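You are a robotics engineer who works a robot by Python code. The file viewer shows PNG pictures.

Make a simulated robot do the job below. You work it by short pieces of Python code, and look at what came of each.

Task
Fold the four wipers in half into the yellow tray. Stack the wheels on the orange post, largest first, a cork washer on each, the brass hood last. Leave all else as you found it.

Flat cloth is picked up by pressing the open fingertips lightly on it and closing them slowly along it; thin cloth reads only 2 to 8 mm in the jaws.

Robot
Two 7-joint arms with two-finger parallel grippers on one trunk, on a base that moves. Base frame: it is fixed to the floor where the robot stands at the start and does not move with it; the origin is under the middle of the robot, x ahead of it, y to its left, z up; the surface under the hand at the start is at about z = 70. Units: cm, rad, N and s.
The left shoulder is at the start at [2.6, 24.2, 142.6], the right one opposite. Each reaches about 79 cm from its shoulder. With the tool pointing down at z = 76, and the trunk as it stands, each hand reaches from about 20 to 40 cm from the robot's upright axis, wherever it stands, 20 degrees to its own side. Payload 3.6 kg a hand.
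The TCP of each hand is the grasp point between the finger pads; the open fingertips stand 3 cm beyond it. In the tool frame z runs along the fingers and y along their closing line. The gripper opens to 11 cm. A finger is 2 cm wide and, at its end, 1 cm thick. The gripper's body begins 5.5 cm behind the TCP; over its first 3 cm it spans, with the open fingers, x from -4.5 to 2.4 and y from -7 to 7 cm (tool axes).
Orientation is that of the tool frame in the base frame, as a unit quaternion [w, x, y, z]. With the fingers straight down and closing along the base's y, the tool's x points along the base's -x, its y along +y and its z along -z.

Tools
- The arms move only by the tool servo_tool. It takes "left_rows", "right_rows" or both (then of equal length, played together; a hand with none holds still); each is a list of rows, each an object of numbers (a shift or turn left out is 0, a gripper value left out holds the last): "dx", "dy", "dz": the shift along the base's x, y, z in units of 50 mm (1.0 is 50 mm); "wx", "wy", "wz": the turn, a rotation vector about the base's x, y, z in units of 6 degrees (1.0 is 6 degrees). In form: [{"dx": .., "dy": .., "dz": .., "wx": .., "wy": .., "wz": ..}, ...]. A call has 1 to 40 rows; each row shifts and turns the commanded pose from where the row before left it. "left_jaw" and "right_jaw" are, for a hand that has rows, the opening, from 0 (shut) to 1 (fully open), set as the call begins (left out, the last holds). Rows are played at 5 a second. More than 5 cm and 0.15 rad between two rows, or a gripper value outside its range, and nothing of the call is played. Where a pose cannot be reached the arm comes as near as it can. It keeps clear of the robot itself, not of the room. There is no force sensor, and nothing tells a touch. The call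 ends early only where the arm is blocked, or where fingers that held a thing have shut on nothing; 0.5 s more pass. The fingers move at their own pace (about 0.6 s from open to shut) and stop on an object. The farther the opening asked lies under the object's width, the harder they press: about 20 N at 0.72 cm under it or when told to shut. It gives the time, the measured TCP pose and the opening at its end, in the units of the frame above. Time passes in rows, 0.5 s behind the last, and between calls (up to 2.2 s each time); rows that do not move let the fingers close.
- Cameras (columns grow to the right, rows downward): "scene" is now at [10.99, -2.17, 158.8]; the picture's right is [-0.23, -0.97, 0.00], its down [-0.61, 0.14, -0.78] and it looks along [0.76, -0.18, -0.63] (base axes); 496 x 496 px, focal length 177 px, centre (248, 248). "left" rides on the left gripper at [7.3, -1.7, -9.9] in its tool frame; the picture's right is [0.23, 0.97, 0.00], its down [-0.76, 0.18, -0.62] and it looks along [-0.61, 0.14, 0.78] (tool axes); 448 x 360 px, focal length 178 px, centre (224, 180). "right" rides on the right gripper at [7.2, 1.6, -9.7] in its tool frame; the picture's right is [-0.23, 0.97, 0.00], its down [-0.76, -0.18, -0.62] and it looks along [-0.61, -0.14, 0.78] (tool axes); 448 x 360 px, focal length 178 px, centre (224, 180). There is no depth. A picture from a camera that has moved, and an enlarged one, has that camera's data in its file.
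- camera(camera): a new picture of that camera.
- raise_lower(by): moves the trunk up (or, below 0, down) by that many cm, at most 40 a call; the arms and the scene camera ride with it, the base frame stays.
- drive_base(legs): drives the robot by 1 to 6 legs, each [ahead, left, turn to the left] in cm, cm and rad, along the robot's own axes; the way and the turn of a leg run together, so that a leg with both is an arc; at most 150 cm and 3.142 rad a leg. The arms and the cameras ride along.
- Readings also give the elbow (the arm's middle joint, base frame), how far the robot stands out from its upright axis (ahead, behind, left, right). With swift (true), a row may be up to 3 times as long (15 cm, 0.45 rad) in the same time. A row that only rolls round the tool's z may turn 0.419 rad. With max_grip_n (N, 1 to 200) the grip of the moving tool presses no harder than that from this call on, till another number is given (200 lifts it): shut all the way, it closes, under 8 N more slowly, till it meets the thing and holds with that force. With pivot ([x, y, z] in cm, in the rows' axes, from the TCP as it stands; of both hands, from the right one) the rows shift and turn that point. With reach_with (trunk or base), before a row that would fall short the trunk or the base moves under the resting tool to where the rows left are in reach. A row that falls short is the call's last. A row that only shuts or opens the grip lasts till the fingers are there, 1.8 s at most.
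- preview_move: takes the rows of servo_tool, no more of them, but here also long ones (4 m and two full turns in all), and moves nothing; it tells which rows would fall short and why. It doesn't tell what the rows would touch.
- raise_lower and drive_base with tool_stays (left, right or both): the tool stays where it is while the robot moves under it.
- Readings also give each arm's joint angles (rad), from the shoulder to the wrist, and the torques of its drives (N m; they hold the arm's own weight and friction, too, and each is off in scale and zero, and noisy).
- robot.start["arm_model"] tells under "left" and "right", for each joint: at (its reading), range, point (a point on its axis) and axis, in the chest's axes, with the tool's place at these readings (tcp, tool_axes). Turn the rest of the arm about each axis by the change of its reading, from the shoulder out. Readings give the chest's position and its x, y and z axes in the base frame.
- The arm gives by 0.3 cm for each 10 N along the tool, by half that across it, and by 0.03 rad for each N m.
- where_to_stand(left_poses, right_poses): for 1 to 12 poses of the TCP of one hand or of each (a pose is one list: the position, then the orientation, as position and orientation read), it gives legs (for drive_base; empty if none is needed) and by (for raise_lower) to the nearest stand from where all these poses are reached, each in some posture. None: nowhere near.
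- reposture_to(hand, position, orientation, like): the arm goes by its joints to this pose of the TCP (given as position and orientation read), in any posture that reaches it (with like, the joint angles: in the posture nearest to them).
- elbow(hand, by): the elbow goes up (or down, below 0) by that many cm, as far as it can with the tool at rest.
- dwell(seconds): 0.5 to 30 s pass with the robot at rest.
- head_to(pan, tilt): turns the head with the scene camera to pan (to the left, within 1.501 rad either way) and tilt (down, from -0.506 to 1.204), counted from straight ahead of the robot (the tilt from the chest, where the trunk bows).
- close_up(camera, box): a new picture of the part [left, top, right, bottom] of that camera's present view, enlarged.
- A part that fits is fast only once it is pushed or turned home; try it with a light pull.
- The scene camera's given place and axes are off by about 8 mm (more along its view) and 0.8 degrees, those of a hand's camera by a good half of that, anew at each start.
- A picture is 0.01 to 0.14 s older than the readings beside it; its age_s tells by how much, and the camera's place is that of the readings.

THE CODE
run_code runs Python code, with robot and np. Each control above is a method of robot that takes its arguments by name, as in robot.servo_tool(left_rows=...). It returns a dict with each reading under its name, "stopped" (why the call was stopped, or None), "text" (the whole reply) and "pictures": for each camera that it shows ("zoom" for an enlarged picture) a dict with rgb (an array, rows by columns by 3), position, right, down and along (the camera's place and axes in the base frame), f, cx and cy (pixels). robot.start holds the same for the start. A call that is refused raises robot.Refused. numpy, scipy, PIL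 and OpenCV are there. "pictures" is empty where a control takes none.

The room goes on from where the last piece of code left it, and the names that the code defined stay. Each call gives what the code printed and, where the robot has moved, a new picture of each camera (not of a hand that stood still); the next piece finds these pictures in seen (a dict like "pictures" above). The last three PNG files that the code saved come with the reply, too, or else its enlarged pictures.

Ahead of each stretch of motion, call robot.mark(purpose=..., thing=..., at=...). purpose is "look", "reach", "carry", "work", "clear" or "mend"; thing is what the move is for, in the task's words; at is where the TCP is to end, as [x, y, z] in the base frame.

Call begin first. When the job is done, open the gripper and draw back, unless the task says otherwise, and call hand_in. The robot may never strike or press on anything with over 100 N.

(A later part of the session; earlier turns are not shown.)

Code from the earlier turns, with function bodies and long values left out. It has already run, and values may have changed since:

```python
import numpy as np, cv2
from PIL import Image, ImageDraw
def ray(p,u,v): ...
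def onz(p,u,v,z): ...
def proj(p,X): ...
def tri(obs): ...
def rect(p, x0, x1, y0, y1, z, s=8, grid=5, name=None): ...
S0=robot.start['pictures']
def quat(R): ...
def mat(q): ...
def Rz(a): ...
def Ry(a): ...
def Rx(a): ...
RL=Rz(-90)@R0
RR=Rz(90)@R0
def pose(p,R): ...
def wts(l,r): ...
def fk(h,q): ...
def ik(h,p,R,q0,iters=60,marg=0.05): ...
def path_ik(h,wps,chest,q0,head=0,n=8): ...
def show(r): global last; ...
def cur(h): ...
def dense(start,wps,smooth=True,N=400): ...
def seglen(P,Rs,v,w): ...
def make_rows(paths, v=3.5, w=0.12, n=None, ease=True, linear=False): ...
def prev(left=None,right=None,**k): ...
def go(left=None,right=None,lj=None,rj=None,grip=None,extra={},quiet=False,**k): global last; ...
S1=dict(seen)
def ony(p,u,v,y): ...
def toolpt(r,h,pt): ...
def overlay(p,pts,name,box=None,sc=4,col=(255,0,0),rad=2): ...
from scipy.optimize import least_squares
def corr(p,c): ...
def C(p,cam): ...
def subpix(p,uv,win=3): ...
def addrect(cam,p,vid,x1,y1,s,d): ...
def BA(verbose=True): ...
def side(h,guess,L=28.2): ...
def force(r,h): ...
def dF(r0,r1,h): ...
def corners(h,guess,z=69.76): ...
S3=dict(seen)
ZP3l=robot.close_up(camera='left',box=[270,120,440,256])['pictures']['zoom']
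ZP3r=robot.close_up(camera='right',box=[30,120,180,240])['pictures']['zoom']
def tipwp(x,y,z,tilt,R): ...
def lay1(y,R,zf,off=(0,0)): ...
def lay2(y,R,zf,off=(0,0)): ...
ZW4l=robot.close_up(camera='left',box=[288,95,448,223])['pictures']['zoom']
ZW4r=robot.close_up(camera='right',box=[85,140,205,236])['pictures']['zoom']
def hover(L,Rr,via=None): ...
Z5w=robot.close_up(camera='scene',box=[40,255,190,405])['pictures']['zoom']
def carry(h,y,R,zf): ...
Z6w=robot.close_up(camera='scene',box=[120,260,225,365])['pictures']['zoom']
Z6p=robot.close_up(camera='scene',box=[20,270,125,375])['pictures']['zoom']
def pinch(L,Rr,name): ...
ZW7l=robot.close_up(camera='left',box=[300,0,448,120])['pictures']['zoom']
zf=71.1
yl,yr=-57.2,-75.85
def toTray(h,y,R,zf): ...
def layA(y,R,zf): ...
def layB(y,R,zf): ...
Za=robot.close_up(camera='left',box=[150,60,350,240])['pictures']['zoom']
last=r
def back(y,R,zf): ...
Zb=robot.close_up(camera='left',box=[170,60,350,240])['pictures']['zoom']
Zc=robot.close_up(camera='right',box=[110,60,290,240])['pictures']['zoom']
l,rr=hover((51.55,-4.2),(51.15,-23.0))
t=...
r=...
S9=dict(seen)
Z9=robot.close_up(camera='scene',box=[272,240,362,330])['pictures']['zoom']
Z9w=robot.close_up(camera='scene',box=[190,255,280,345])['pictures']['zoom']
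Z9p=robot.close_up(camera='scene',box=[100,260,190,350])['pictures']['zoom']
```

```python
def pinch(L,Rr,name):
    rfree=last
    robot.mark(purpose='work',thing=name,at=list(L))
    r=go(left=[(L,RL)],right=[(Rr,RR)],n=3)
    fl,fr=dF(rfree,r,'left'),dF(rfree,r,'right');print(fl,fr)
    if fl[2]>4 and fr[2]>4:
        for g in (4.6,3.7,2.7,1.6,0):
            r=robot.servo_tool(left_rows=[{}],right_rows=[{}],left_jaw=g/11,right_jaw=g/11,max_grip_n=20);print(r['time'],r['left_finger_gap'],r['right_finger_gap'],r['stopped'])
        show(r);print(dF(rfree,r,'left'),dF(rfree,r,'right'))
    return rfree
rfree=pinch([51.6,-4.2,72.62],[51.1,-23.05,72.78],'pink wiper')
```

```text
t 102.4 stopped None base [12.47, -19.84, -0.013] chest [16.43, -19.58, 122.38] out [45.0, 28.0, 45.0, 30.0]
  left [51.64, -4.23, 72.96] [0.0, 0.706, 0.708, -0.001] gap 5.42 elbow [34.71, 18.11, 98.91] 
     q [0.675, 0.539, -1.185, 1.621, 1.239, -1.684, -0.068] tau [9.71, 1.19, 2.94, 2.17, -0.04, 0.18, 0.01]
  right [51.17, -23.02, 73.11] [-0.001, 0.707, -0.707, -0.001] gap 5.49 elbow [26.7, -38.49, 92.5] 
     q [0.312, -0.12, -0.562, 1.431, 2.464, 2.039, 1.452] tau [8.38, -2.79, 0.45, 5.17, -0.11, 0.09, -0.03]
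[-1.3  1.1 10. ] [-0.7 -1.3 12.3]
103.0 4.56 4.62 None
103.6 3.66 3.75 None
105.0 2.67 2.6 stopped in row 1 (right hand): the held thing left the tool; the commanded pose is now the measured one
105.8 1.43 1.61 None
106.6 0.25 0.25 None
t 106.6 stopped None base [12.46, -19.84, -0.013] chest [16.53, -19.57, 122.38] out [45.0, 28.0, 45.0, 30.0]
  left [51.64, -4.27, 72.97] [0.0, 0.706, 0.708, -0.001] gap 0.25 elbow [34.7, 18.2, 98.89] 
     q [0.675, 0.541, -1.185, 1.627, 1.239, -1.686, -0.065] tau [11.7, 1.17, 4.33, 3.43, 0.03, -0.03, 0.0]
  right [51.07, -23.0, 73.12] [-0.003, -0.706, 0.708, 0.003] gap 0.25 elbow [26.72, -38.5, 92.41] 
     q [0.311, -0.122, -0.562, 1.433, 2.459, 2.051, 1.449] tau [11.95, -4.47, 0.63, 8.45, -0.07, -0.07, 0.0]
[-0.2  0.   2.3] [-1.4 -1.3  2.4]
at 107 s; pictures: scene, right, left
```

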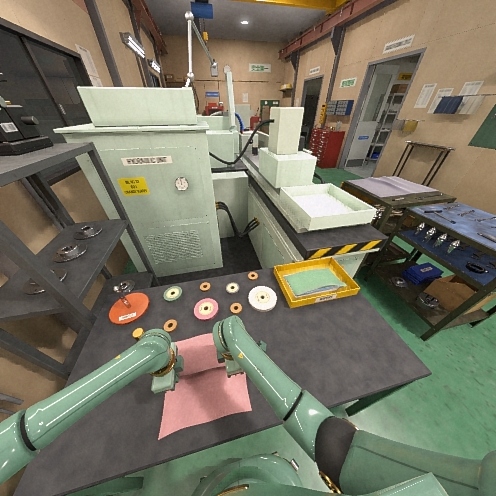

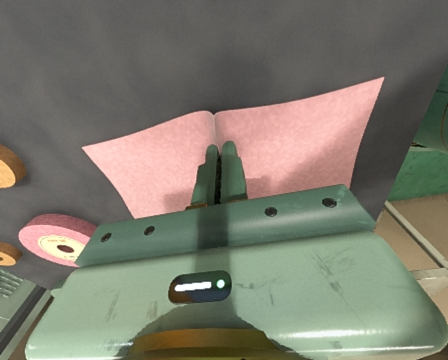

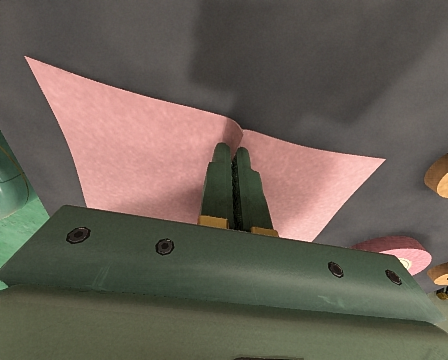

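```python
def heading(): a=last['chest axes'][1]; return float(np.arctan2(-a[0],a[1]))
def drive_by(dx,dy,dth=0,**k):
    th=heading()+dth/2;leg=[float(dx*np.cos(th)+dy*np.sin(th)),float(-dx*np.sin(th)+dy*np.cos(th)),float(dth)]
    r=robot.drive_base(legs=[leg],**k);show(r)
    for l in r['text'].split('\n'):
        if 'reach' in l or 'block' in l or 'short' in l or 'stop' in l or 'bump' in l: print('!!',l)
    return r
print(heading())
robot.mark(purpose='carry',thing='pink wiper',at=[83.3,-57.2,86.8])
r=go(left=[([51.65,-4.3,83],RL),([53,-4.5,90],Ry(-6)@RL)],right=[([51.1,-23.0,83],RR),([52.7,-23.15,90],Ry(-6)@RR)],v=2.7,grip=20)
S10=dict(seen);R10=last
ZP10l=robot.close_up(camera='left',box=[288,0,448,200])['pictures']['zoom']
ZP10r=robot.close_up(camera='right',box=[0,60,180,260])['pictures']['zoom']
if min(r['left_finger_gap'],r['right_finger_gap'])>0.15 and not r['stopped']:
    r=drive_by(0.8,-41.8)
```

```text
-0.008799772853220722
t 108.8 stopped None base [12.47, -19.84, -0.013] chest [16.56, -19.57, 122.4] out [46.0, 28.0, 48.0, 32.0]
  left [52.94, -4.5, 89.96] [0.037, 0.707, 0.705, 0.037] gap 0.25 elbow [39.11, 21.69, 105.62] 
     q [0.958, 0.672, -1.169, 2.059, 1.653, -2.101, 0.363] tau [12.53, 1.42, 5.73, 2.3, -0.11, 0.08, 0.0]
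  right [52.67, -23.17, 89.91] [-0.039, 0.707, -0.705, 0.039] gap 0.25 elbow [35.99, -44.89, 96.31] 
     q [0.654, 0.101, -0.85, 1.864, 2.334, 2.803, 1.312] tau [14.74, -2.35, 3.4, 7.36, -0.18, -0.13, 0.07]
t 112.4 stopped None base [12.83, -61.73, -0.016] chest [17.37, -61.85, 122.38] out [46.0, 28.0, 48.0, 32.0]
  left [53.76, -46.89, 89.93] [0.037, 0.708, 0.704, 0.037] gap 0.25 elbow [40.0, -20.61, 105.61] 
     q [0.956, 0.672, -1.169, 2.058, 1.651, -2.1, 0.363] tau [13.79, 1.21, 5.47, 2.4, 0.0, -0.1, 0.08]
  right [53.48, -65.55, 89.94] [0.039, -0.705, 0.707, -0.039] gap 0.25 elbow [36.7, -87.1, 96.41] 
     q [0.656, 0.099, -0.852, 1.862, 2.334, 2.805, 1.312] tau [14.2, -2.6, 3.62, 7.57, -0.05, -0.13, -0.02]
at 112 s; pictures: scene, right, left, 171_zoom.png, 172_zoom.png
```

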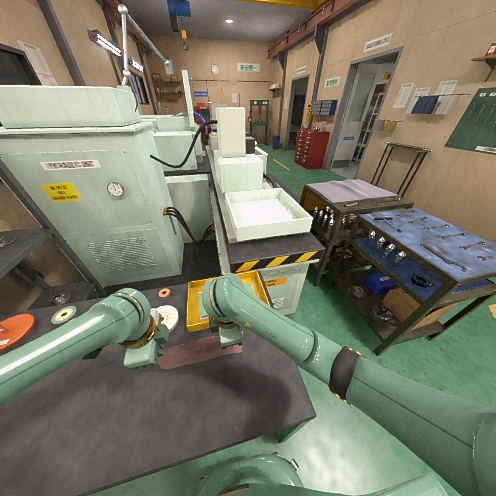

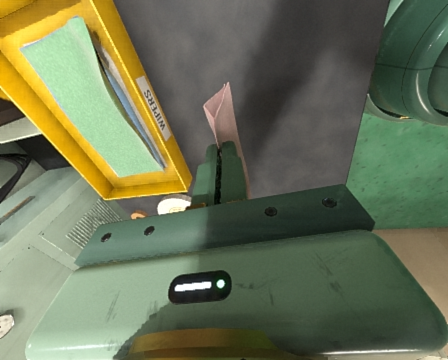

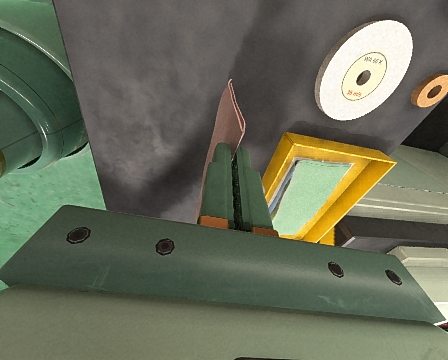

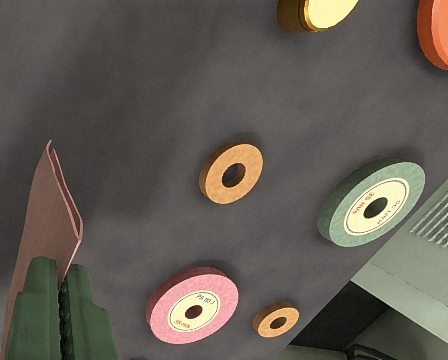

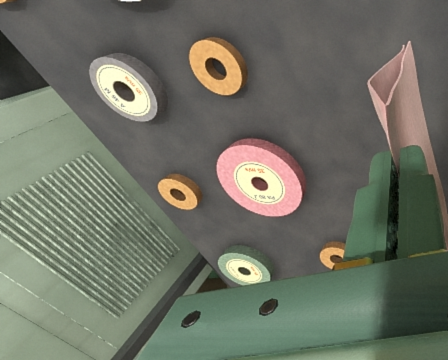

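```python
r5,l5=C(seen['right'],'right'),C(seen['left'],'left')
print('tray NL',onz(l5,283,132,74),onz(r5,191,191,74),'FL',onz(l5,397,163,74),onz(r5,103,199,74))
zf=71.5;yl,yr=-57.3,-75.95
def toTray(h,y,R,zf):
    p=cur(h)[0]
    return [tipwp(70,p[1]*.4+y*.6,89.8,28,R),tipwp(82.5,y,zf+16.3,45,R),tipwp(85.0,y,zf+13.3,45,R)]
def layA(y,R,zf): return [tipwp(84.4,y,zf+11.3,45,R),tipwp(80.3,y,zf+9.3,43,R),tipwp(76.6,y,zf+6.0,40,R)]
t=prev(left=toTray('left',yl,RL,zf)+layA(yl,RL,zf),right=toTray('right',yr,RR,zf)+layA(yr,RR,zf),v=2)
if 'every row' in t:
    r=go(left=toTray('left',yl,RL,zf),right=toTray('right',yr,RR,zf),v=3,quiet=True)
    robot.mark(purpose='work',thing='pink wiper',at=[69.6,yl,76])
    r=go(left=layA(yl,RL,zf),right=layA(yr,RR,zf),v=1.5,ease=False)
    Z=robot.close_up(camera='left',box=[110,40,360,240])
    Z=robot.close_up(camera='right',box=[110,40,360,240])
```

```text
tray NL [ 64.60397185 -48.83893763  74.        ] [ 66.25576107 -50.2054126   74.        ] FL [ 89.01804175 -50.33148914  74.        ] [ 89.08143582 -50.67432561  74.        ]
rows 26
every row is in reach
t 117.5 stopped None base [12.82, -61.73, -0.016] chest [17.37, -61.8, 122.37] out [65.0, 28.0, 33.0, 30.0]
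  left [74.6, -57.26, 79.61] [0.244, 0.664, 0.664, 0.242] gap 0.25 elbow [43.5, -36.59, 101.99] 
     q [0.962, 0.131, -1.283, 1.061, 0.525, -1.164, -0.079] tau [17.16, -1.58, 4.41, 3.09, -0.38, -0.05, 0.01]
  right [74.65, -75.98, 79.75] [-0.24, 0.666, -0.663, 0.243] gap 0.22 elbow [34.22, -82.49, 95.0] 
     q [0.534, -0.098, -0.222, 1.222, 2.651, 1.14, 1.536] tau [18.21, -2.18, 0.7, 9.35, -0.33, -0.42, 0.04]
at 118 s; pictures: scene, right, left, 178_zoom.png, 179_zoom.png
```

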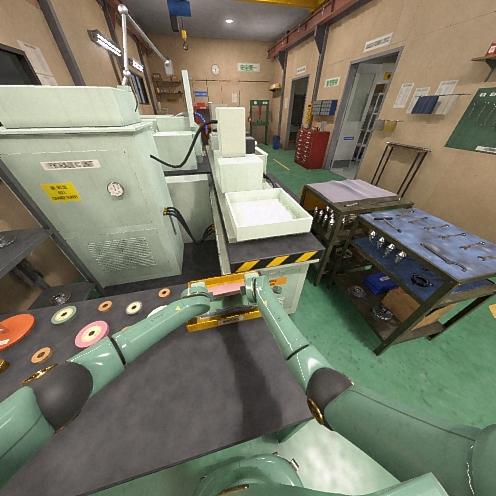

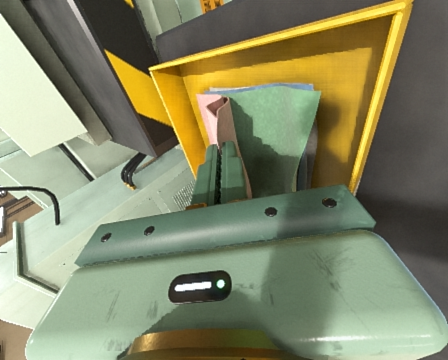

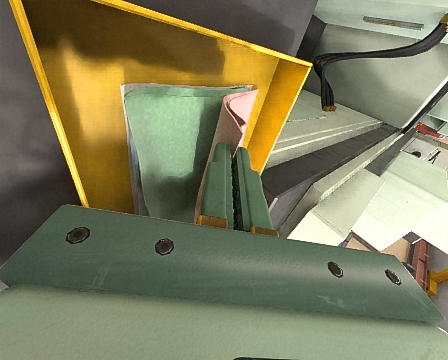

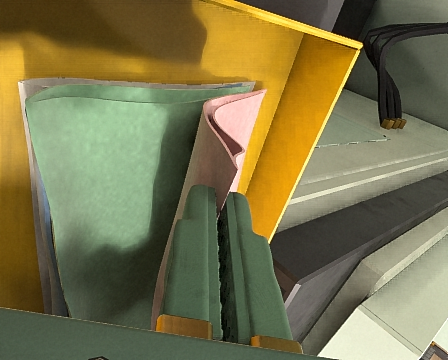

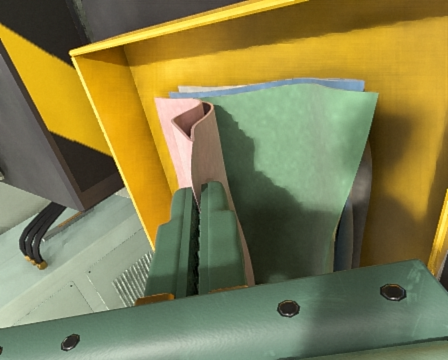

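```python
def layB(y,R,zf): return [tipwp(71.9,y,zf+2.5,38,R)]
r=go(left=layB(yl,RL,zf),right=layB(yr,RR,zf),v=1.5,ease=False,quiet=True)
Za=robot.close_up(camera='left',box=[150,60,350,240])['pictures']['zoom']
robot.mark(purpose='clear',thing='pink wiper',at=[64,yl,83.3])
r=robot.servo_tool(left_rows=[{}],right_rows=[{}],left_jaw=1.7/11,right_jaw=1.7/11,max_grip_n=30);last=r
def back(y,R,zf): return [tipwp(69.3,y,zf+5.6,38,R),tipwp(65,y,zf+9.5,25,R)]
r=go(left=back(yl,RL,zf),right=back(yr,RR,zf),v=2.2)
Zb=robot.close_up(camera='left',box=[170,60,350,240])['pictures']['zoom']
Zc=robot.close_up(camera='right',box=[110,60,290,240])['pictures']['zoom']
for n,p in(('a',Za),('b',Zb),('c',Zc)):Image.fromarray(p['rgb']).resize((p['rgb'].shape[1]*2,p['rgb'].shape[0]*2),Image.BICUBIC).save(n+'.png')
```

```text
t 121.2 stopped None base [12.82, -61.73, -0.016] chest [17.36, -61.8, 122.33] out [54.0, 28.0, 37.0, 30.0]
  left [63.72, -57.32, 83.79] [0.157, 0.691, 0.689, 0.154] gap 1.74 elbow [41.1, -32.22, 100.01] 
     q [0.848, 0.271, -1.157, 1.597, 0.927, -1.778, 0.096] tau [14.81, -2.06, 4.77, 3.7, -0.34, 0.04, 0.01]
  right [63.65, -75.92, 83.65] [0.155, -0.689, 0.691, -0.154] gap 1.74 elbow [29.41, -85.39, 92.6] 
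     q [0.368, 0.007, -0.342, 1.728, 2.494, 1.874, 1.302] tau [14.32, -1.21, 1.39, 8.67, -0.06, -0.22, -0.03]
at 121 s; pictures: scene, right, left, a.png, b.png, c.png
```

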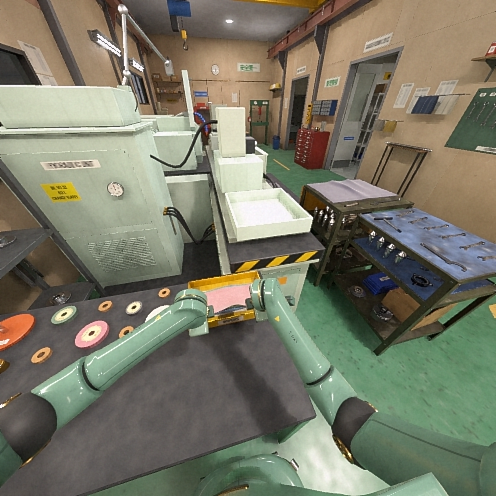

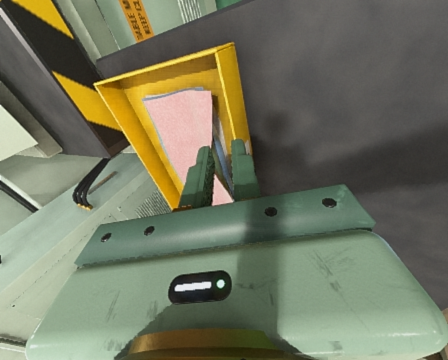

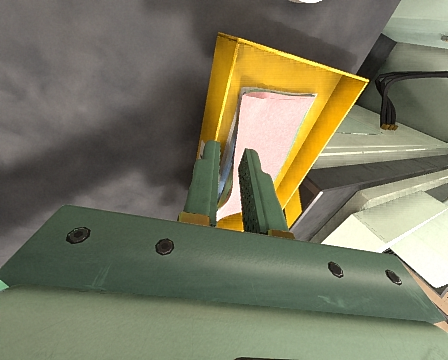

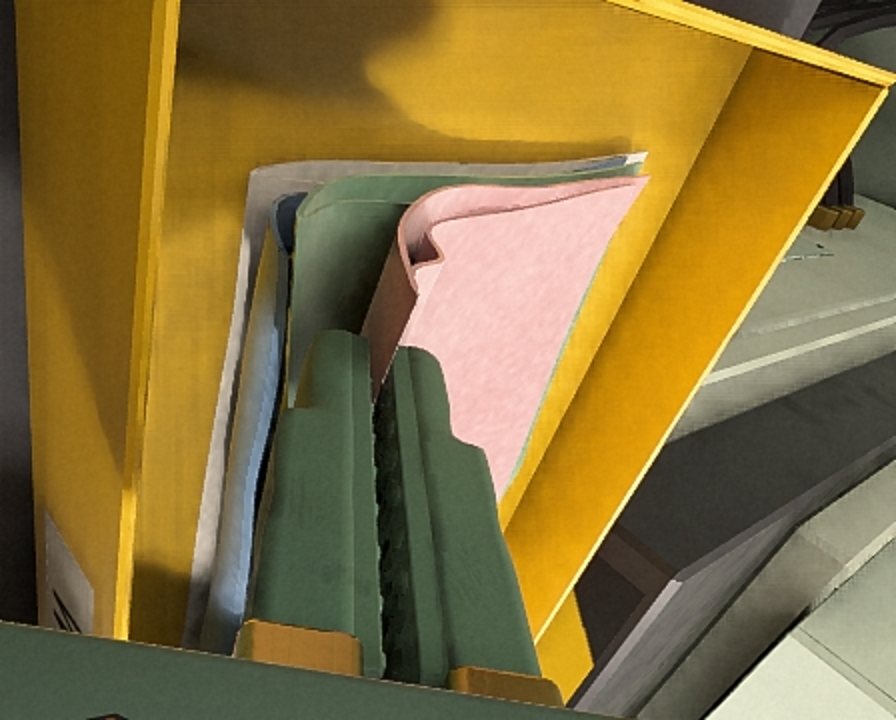

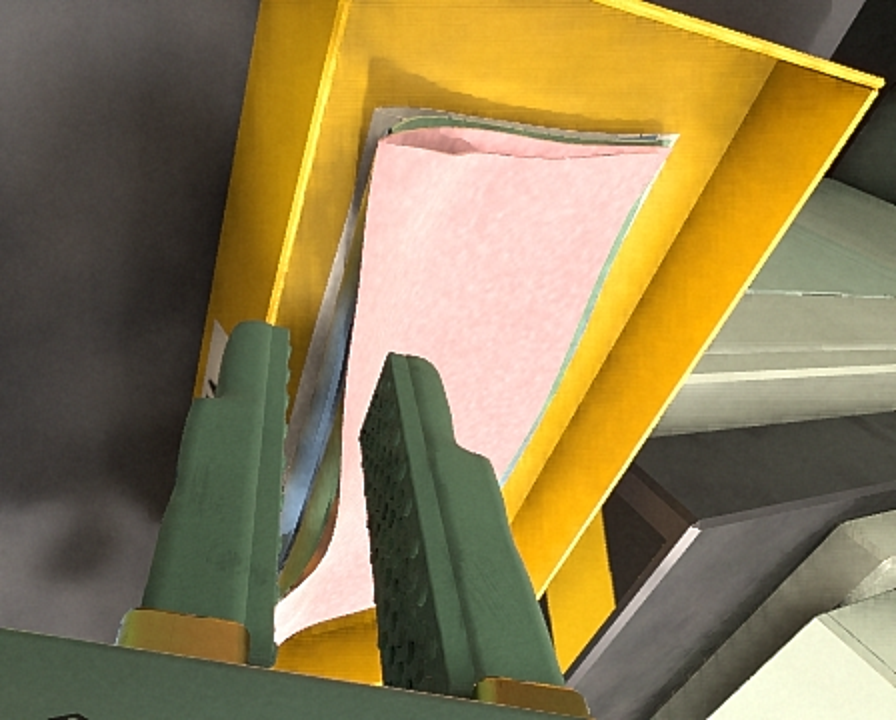

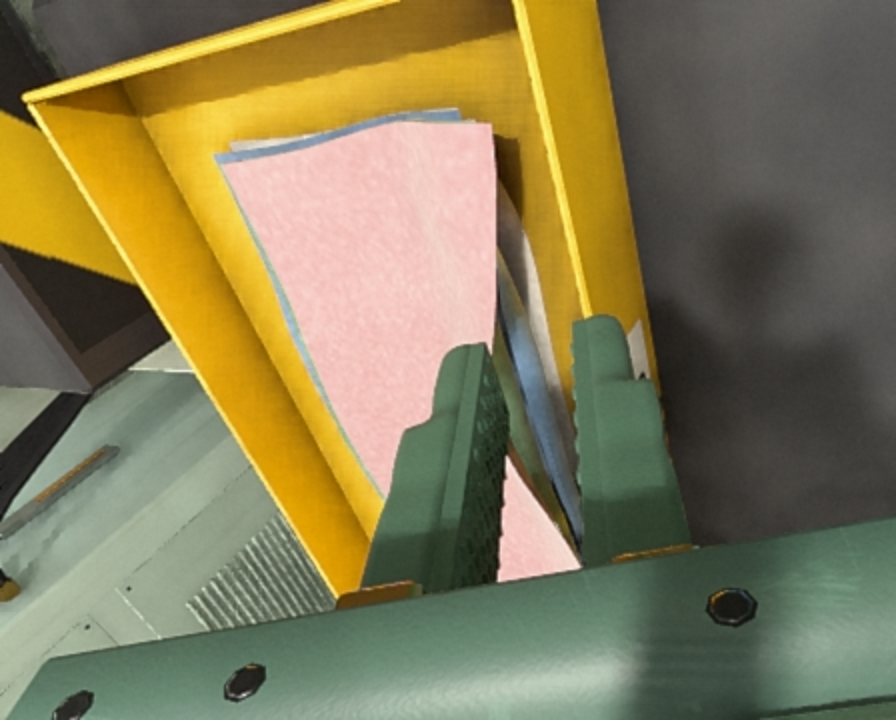

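```python
from scipy.ndimage import map_coordinates, gaussian_filter
def circ(c,r,n=72,a0=0,a1=360):
    a=np.radians(np.linspace(a0,a1,n,endpoint=False));return np.stack([c[0]+r*np.cos(a),c[1]+r*np.sin(a),np.full(n,c[2])],1)
def edges(p,c,r,w=0.35,n=72,a0=0,a1=360,sig=0.8):
    im=gaussian_filter(p['rgb'].astype(float),(sig,sig,0));H,W=im.shape[:2]
    ts=np.linspace(-w,w,41);uv=np.stack([proj(p,circ(c,r+t,n,a0,a1)) for t in ts],1)
    val=np.stack([map_coordinates(im[...,k],[uv[...,1]-.5,uv[...,0]-.5],order=1,mode='nearest') for k in range(3)],-1)
    g=np.linalg.norm(np.gradient(val,axis=1),axis=-1);out=[]
    for i in range(n):
        j=int(np.argmax(g[i]))
        if 1<j<39 and (uv[i,:,0]>1).all() and (uv[i,:,0]<W-1).all() and (uv[i,:,1]>1).all() and (uv[i,:,1]<H-1).all():
            ww=np.clip(g[i]-0.7*g[i,j],0,None);ww[:max(0,j-6)]=0;ww[j+7:]=0;out.append((uv[i]*ww[:,None]).sum(0)/ww.sum())
    return np.array(out)
def fitc(p,c,r,z=None,rfix=False,ws=(0.6,0.35,0.2),**k):
    # circle on the plane z seen in one picture
    c=np.array(c,float)
    for w in ws:
        E=edges(p,c,r,min(w,r*.6),**k);P=np.array([onz(p,u,v,c[2])[:2] for u,v in E])
        f=lambda x:np.linalg.norm(P-x[:2],axis=1)-(r if rfix else x[2])
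        s=least_squares(f,[c[0],c[1],r],loss='cauchy',f_scale=0.03);c[:2]=s.x[:2]
        if not rfix:r=s.x[2]
    return c,r,float(np.mean(np.abs(s.fun)<0.06)),len(P)
def drawc(p,cs,name=None,sc=2):
    im=Image.fromarray(p['rgb']).resize((p['rgb'].shape[1]*sc,p['rgb'].shape[0]*sc),Image.BICUBIC);D=ImageDraw.Draw(im)
    for c,r in cs:
        for u,v in proj(p,circ(c,r,48))*sc:D.ellipse([u-1,v-1,u+1,v+1],fill=(0,255,255))
    if name:im.save(name)
    return im
a,b,c_=C(ZW4l,'left'),C(ZW4r,'right'),C(Z9w,'scene')
print('white hole',tri([(a,312/2,293/2),(b,481/2,397/2)]),tri([(a,312/2,293/2),(b,481/2,397/2),(c_,400,232)]))
print('washer hole',tri([(a,696/2,350/2),(b,128/2,477/2)]),tri([(a,696/2,350/2),(b,128/2,477/2),(c_,346.5,113.5)]))
W=tri([(a,312/2,293/2),(b,481/2,397/2)])[0]
for p in(a,b,c_,C(ZW7l,'left'),C(Z6w,'scene'),C(Z5w,'scene')):
    print([(np.round(x[0],2).tolist(),round(x[1],3),round(x[2],2)) for x in(fitc(p,W,6.25),fitc(p,W,1.0))])
drawc(a,[(W,6.25),(W,1),(W-[0,0,2],6.25)],'a.png');drawc(b,[(W,6.25),(W,1),(W-[0,0,2],6.25)],'b.png');drawc(c_,[(W,6.25),(W,1),(W-[0,0,2],6.25)],'c.png')
```

```text
white hole (array([ 74.27620718, -39.74122397,  71.08382096]), [0.06919921068325309, 0.06919921068324728]) (array([ 74.36869211, -39.69245648,  71.04203592]), [0.0734592064436959, 0.1155044766184256, 0.11327029196354763])
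washer hole (array([ 88.17295988, -38.78337341,  70.59051812]), [0.03705275750282202, 0.03705275750281191]) (array([ 88.30299679, -38.74129374,  70.53811094]), [0.06517457836251543, 0.08087813461019475, 0.0940475058768342])
[([74.39, -39.79, 71.08], np.float64(6.232), 0.99), ([74.4, -39.8, 71.08], np.float64(0.99), 1.0)]
[([74.21, -39.74, 71.08], np.float64(6.255), 1.0), ([74.21, -39.74, 71.08], np.float64(0.985), 1.0)]
[([74.43, -39.61, 71.08], np.float64(6.241), 0.99), ([74.43, -39.62, 71.08], np.float64(0.981), 1.0)]
[([74.39, -39.87, 71.08], np.float64(6.231), 1.0), ([74.4, -39.86, 71.08], np.float64(0.998), 1.0)]
[([74.33, -39.67, 71.08], np.float64(6.229), 0.99), ([74.33, -39.67, 71.08], np.float64(0.984), 1.0)]
[([74.27, -39.73, 71.08], np.float64(6.238), 0.93), ([74.29, -39.72, 71.08], np.float64(0.975), 0.93)]
at 121 s; pictures: a.png, b.png, c.png
```

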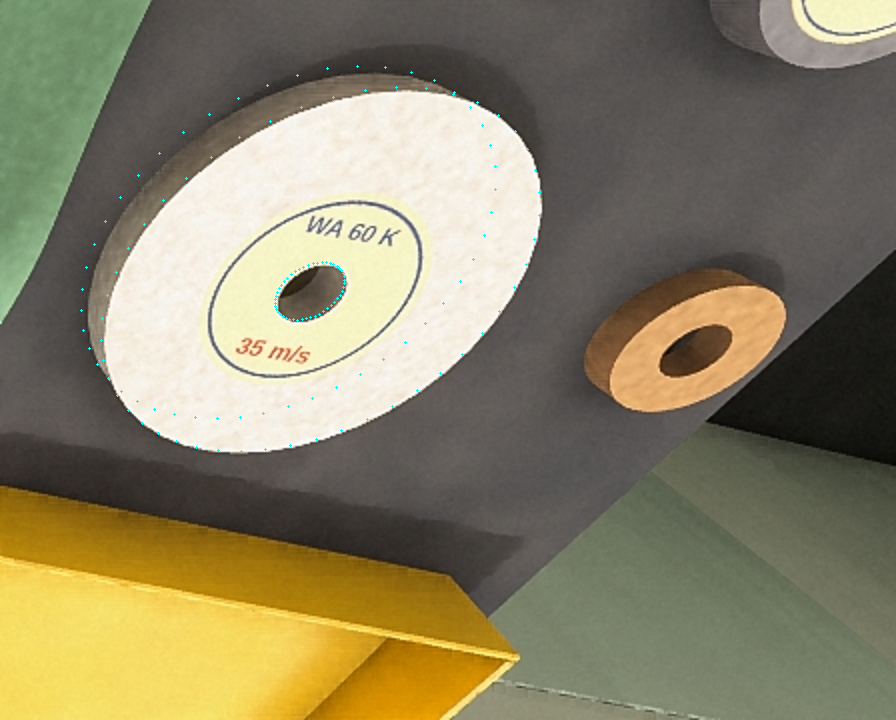

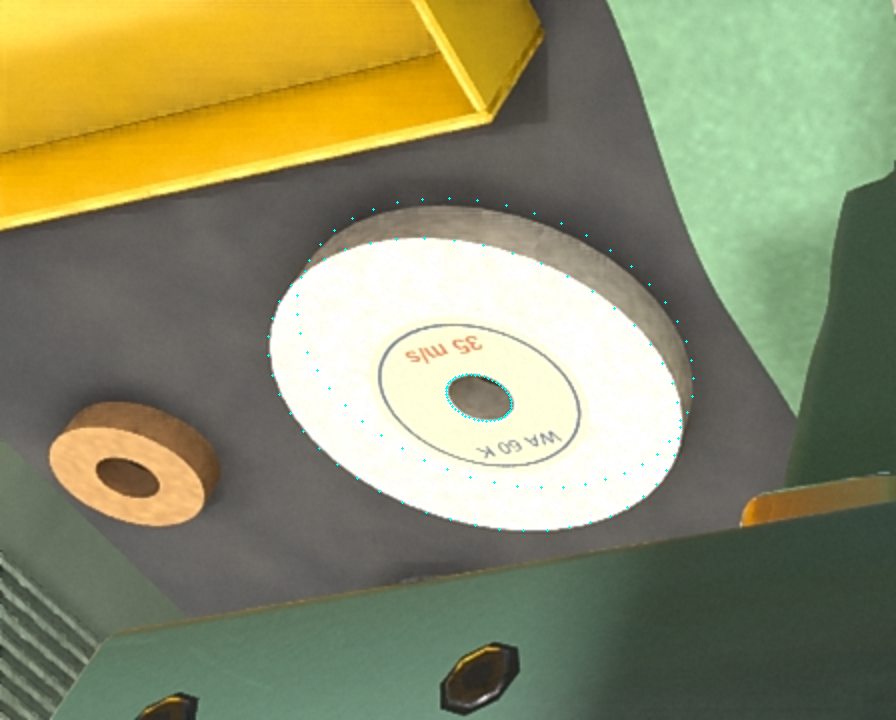

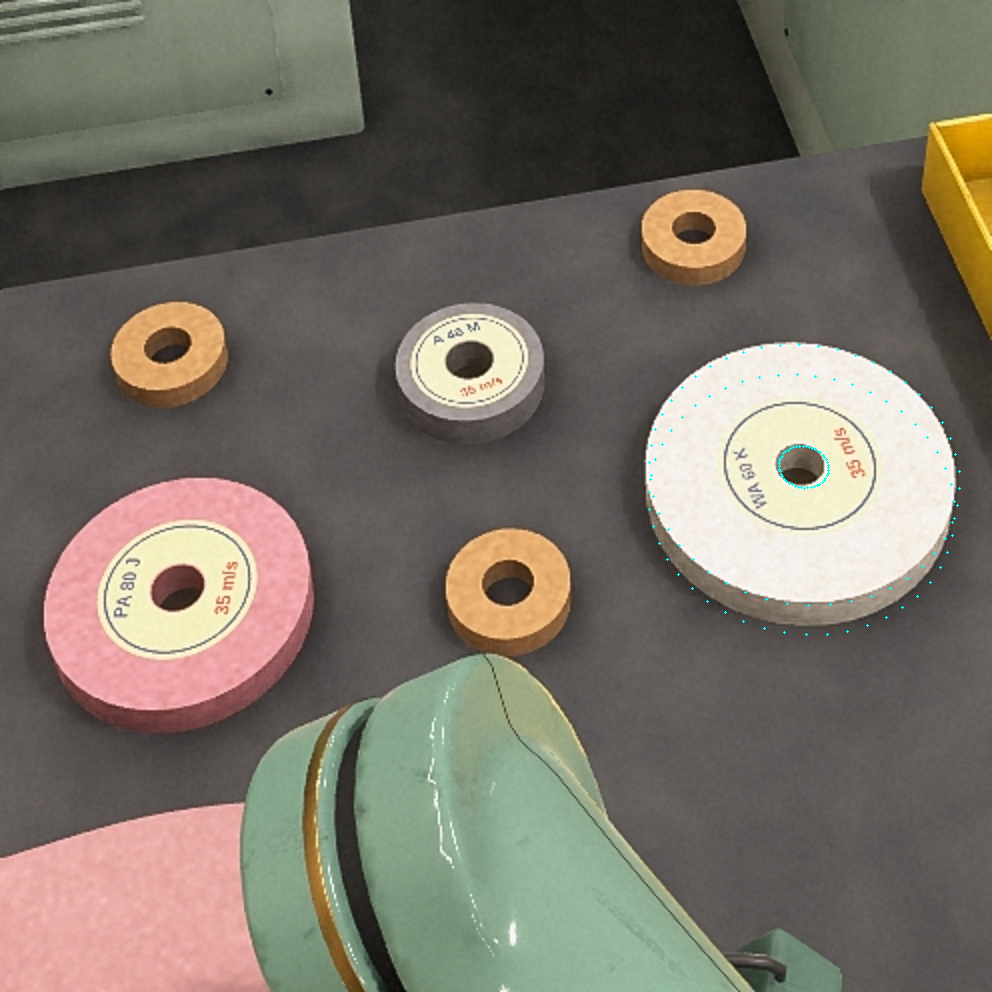

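```python
w9,p9=C(Z9w,'scene'),C(Z9p,'scene');l10,r10=C(ZP10l,'left'),C(ZP10r,'right');l3,r3=C(ZP3l,'left'),C(ZP3r,'right')
items=dict(pink=([(w9,177/2,587/2),(l10,193,312),(r10,260,184)],5.0),
 grey=([(w9,469/2,359/2),(r10,124,91)],3.15),
 green=([(p9,802/2,365/2),(l10,375,208),(r10,244,271)],4.0),
 wA=([(w9,507/2,582/2),(r10,216,68)],2.45),
 wB=([(p9,775/2,719/2),(l10,233,175)],2.45),
 wC=([(w9,167/2,345/2),(l10,278,323),(r10,177,194)],2.45))
OBJ={}
for n,(o,r_) in items.items():
    X,e=tri(o);print(n,np.round(X,2),np.round(e,2));OBJ[n]=X
    for p,_,_ in o:
        x=fitc(p,X,r_);y=fitc(p,X,1.0);print('    ',np.round(x[0],2),round(x[1],2),round(x[2],2),'hole',round(y[1],2))
for n,p in(('a',ZP3l),('b',ZP3r),('c',Z6p)):Image.fromarray(p['rgb']).resize((p['rgb'].shape[1]*2,p['rgb'].shape[0]*2),Image.BICUBIC).save(n+'.png')
```

```text
pink [ 74.24 -14.83  71.25] [0.04 0.04 0.08]
     [ 74.25 -14.85  71.25] 4.97 0.99 hole 1.0
     [ 74.37 -14.86  71.25] 4.96 0.86 hole 0.99
     [ 74.14 -14.89  71.25] 4.98 0.89 hole 0.97
grey [ 83.04 -27.43  70.69] [0.02 0.02]
     [ 82.98 -27.46  70.69] 3.16 0.99 hole 1.02
     [ 83.03 -27.37  70.69] 3.2 0.97 hole 1.01
green [85.6  -0.42 71.16] [0.03 0.02 0.03]
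     [85.58 -0.44 71.16] 3.98 1.0 hole 1.01
     [85.67 -0.45 71.16] 3.98 0.94 hole 0.99
     [85.51 -0.44 71.16] 4.0 0.61 hole 0.95
wA [ 72.51 -27.2   69.89] [0.05 0.05]
     [ 72.53 -27.26  69.89] 2.43 1.0 hole 1.01
     [ 72.53 -27.1   69.89] 2.48 0.99 hole 1.0
wB [70.09 -0.89 70.9 ] [0. 0.]
     [70.08 -0.89 70.9 ] 2.39 1.0 hole 0.99
     [70.18 -0.92 70.9 ] 2.39 1.0 hole 0.99
wC [ 86.76 -14.91  70.66] [0.06 0.05 0.06]
     [ 86.73 -14.89  70.66] 2.4 1.0 hole 0.98
     [ 86.89 -14.96  70.66] 2.41 0.81 hole 0.98
     [ 86.68 -14.84  70.66] 2.43 0.81 hole 0.96
at 121 s; pictures: a.png, b.png, c.png
```

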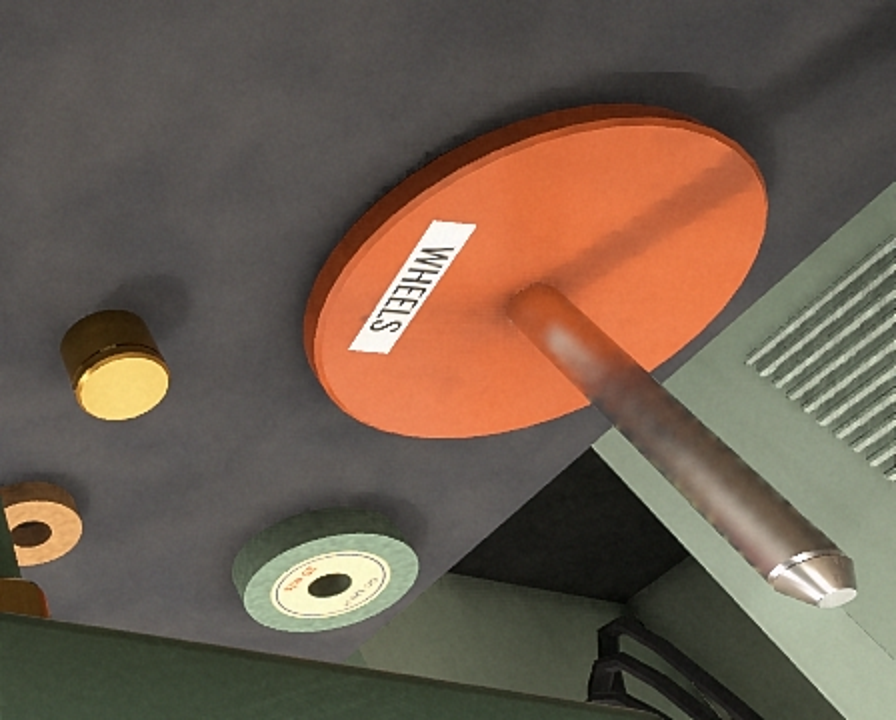

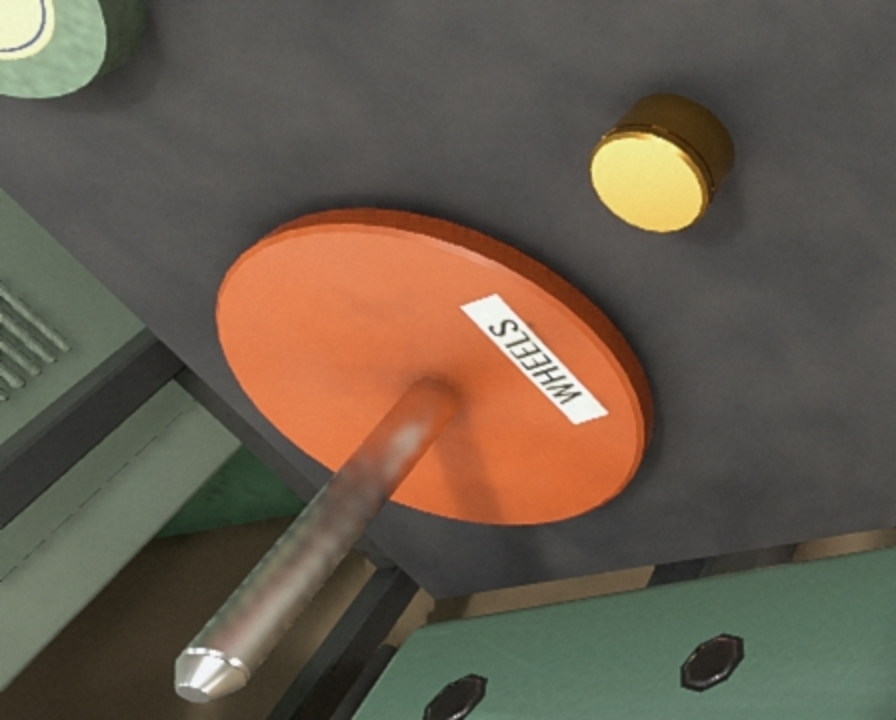

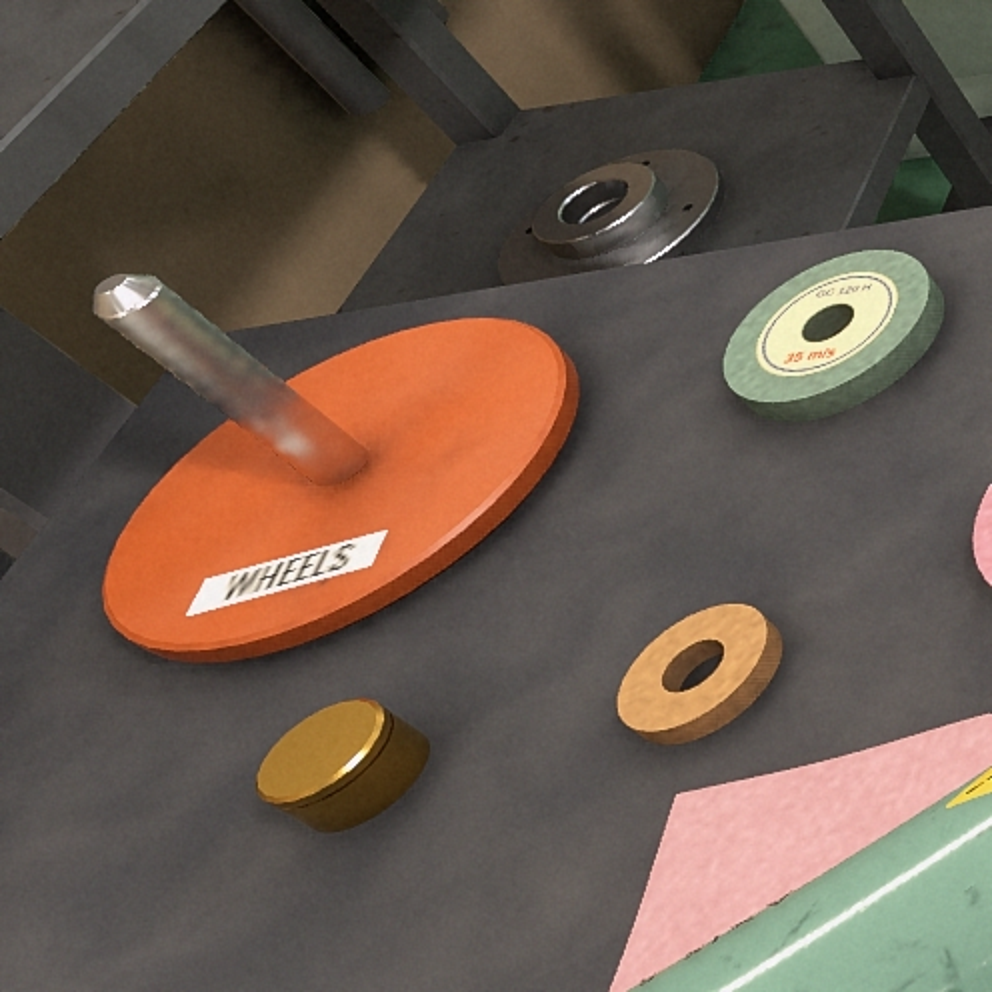

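```python
p6=C(Z6p,'scene')
TIP,e=tri([(l3,837/2,597/2),(r3,193/2,693/2),(p6,115/2,284/2),(p9,170/2,299/2)]);print('tip',TIP,np.round(e,2))
print('tip hands only',tri([(l3,837/2,597/2),(r3,193/2,693/2)]))
HD,e=tri([(l3,123/2,389/2),(r3,648/2,182/2),(p6,322/2,749/2)]);print('hood',HD,np.round(e,2))
for p in(l3,r3,p6):print(fitc(p,HD,1.6,ws=(.3,.2)))
lab=tri([(l3,349/2,351/2),(r3,494/2,294/2),(p6,387/2,531/2),(p9,396/2,580/2)]);print('label corner',lab)
for p in(l3,r3,p6,p9):print(fitc(p,[TIP[0],TIP[1],lab[0][2]-.2],7.5,ws=(.5,.3,.2)))
for n,(x,r_) in dict(wA=([72,-27,70.8],2.4),grey=([82.7,-27.4,71.15],3.15),wD=([88,-38.7,70.75],2.4),wC=([86.7,-14.9,70.75],2.4),wB=([70.1,-.9,70.75],2.4)).items():
    print(n,[ (np.round(f[0],2).tolist(),round(f[1],2)) for f in [fitc(p,x,r_,ws=(.8,.4,.2)) for p in ((w9,C(Z6w,'scene')) if n!='wB' else (p9,p6))]])
cs=[(TIP,.4),(TIP-[0,0,.8],.8),([TIP[0],TIP[1],lab[0][2]],.8),([TIP[0],TIP[1],69.55],7.5),(HD,1.6),([HD[0],HD[1],69.55],1.7)]
drawc(l3,cs,'a.png');drawc(r3,cs,'b.png')
print('rack top near-right',tri([(C(S9['scene'],'scene'),1,181),(C(S3['scene'],'scene'),49,184)]),'far-right',tri([(C(S9['scene'],'scene'),91,143),(C(S3['scene'],'scene'),137,140)]))
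Image.fromarray(np.hstack([S3['scene']['rgb'][100:400,:200],S9['scene']['rgb'][100:400,:200]])).resize((1200,900),Image.BICUBIC).save('c.png')
```

```text
tip [82.5537645  16.94246199 83.92240457] [0.14 0.13 0.18 0.08]
tip hands only (array([82.55415753, 17.01622243, 84.04491954]), [0.020159452191066338, 0.020159452191052554])
hood [69.05640753 10.0171788  72.11532847] [0.16 0.07 0.13]
(array([69.31497824,  9.90728235, 72.11532847]), np.float64(1.6667177779237656), 1.0, 66)
(array([69.10955795, 10.20123694, 72.11532847]), np.float64(1.6746805856179383), 0.9841269841269841, 63)
(array([68.91817059,  9.93174376, 72.11532847]), np.float64(1.7798334134427758), 0.8194444444444444, 72)
label corner (array([78.13048595, 13.22090405, 71.09469389]), [0.4676546898469711, 0.6079198757040783, 0.4564280712286173, 0.5538071864042274])
(array([82.57618345, 16.96548235, 70.89469389]), np.float64(7.4686250661656155), 0.9014084507042254, 71)
(array([82.45274265, 16.97695283, 70.89469389]), np.float64(7.499405369547323), 0.8333333333333334, 72)
(array([82.27715305, 16.69924489, 70.89469389]), np.float64(7.45607641104908), 0.9295774647887324, 71)
(array([82.38347706, 16.87323175, 70.89469389]), np.float64(7.452249862734742), 0.9565217391304348, 69)
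wA [([71.95, -27.19, 70.8], np.float64(2.4)), ([71.85, -27.32, 70.8], np.float64(2.39))]
grey [([82.61, -27.42, 71.15], np.float64(3.14)), ([82.49, -27.54, 71.15], np.float64(3.14))]
wD [([88.16, -38.69, 70.75], np.float64(2.4)), ([88.05, -38.78, 70.75], np.float64(2.4))]
wC [([86.65, -14.9, 70.75], np.float64(2.4)), ([86.54, -15.04, 70.75], np.float64(2.4))]
wB [([70.17, -0.84, 70.75], np.float64(2.39)), ([70.07, -1.0, 70.75], np.float64(2.39))]
rack top near-right (array([155.60768107,  88.13911523, 103.74912196]), [1.8604696365323412, 1.8604696365323423]) far-right (array([144.25902313,  30.39753664, 123.77218168]), [0.2449958595959209, 0.24499585959596573])
at 121 s; pictures: a.png, b.png, c.png
```

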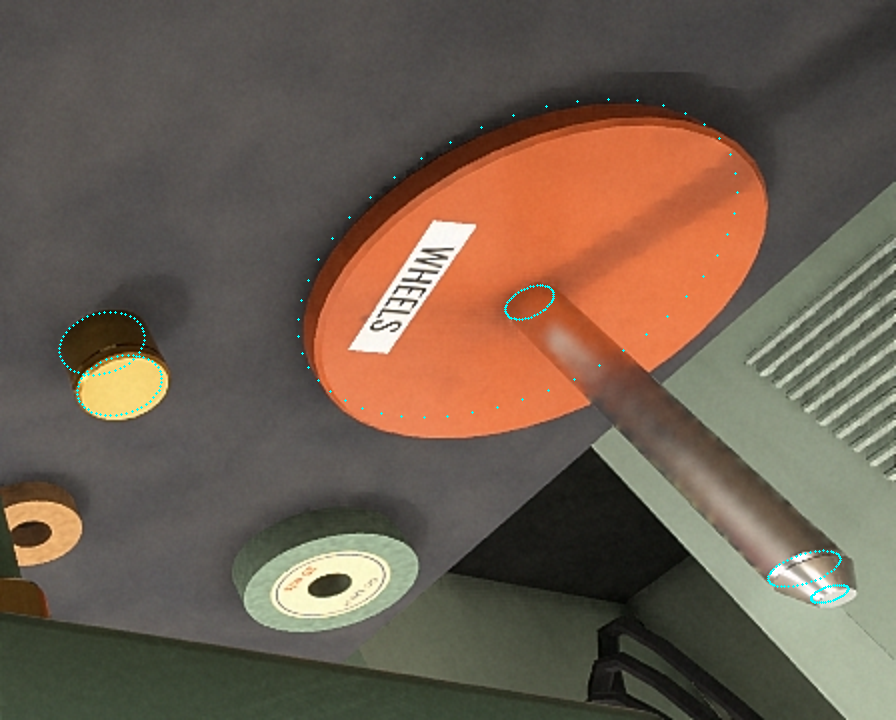

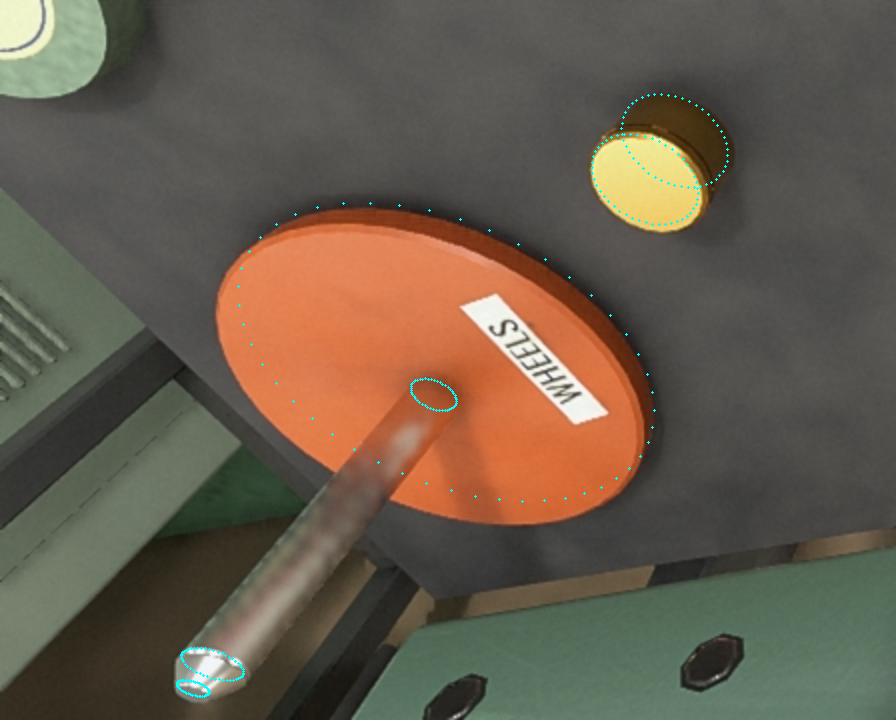

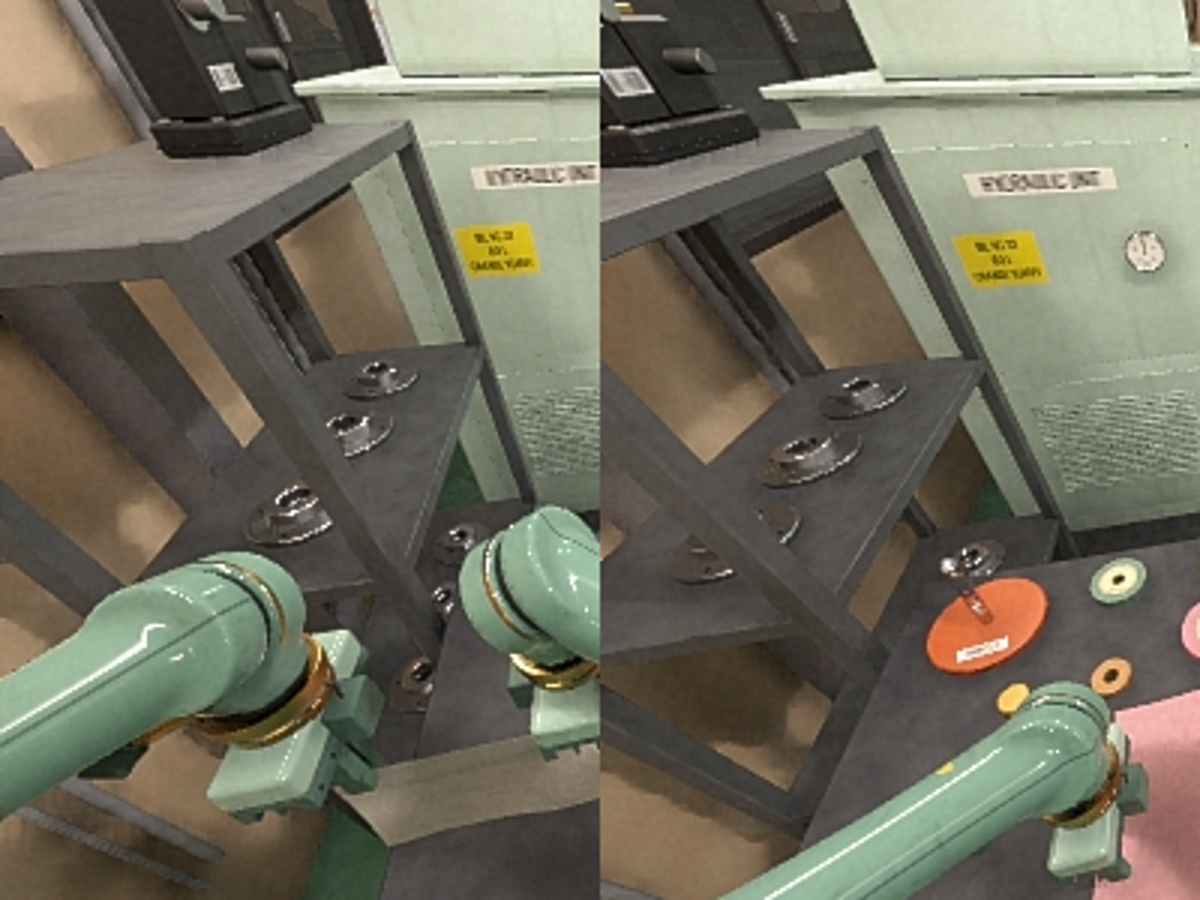

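```python
s0,s1,s3=C(S0['scene'],'scene'),C(S1['scene'],'scene'),C(S3['scene'],'scene')
Image.fromarray(np.hstack([S0['scene']['rgb'][140:400,:200],S1['scene']['rgb'][100:360,:200]])).resize((1600,1040),Image.BICUBIC).save('c.png')
print(tri([(s0,122.5,222.2),(s3,62,181)]))
print('tip-left cam',)
Image.fromarray(S3['left']['rgb'][:180,224:]).resize((1120,900),Image.BICUBIC).save('a.png')
```

```text
(array([ 79.11271335,  31.02731211, 123.76576938]), [0.21212134789620604, 0.21212134789618656])
tip-left cam
at 121 s; pictures: c.png, a.png
```

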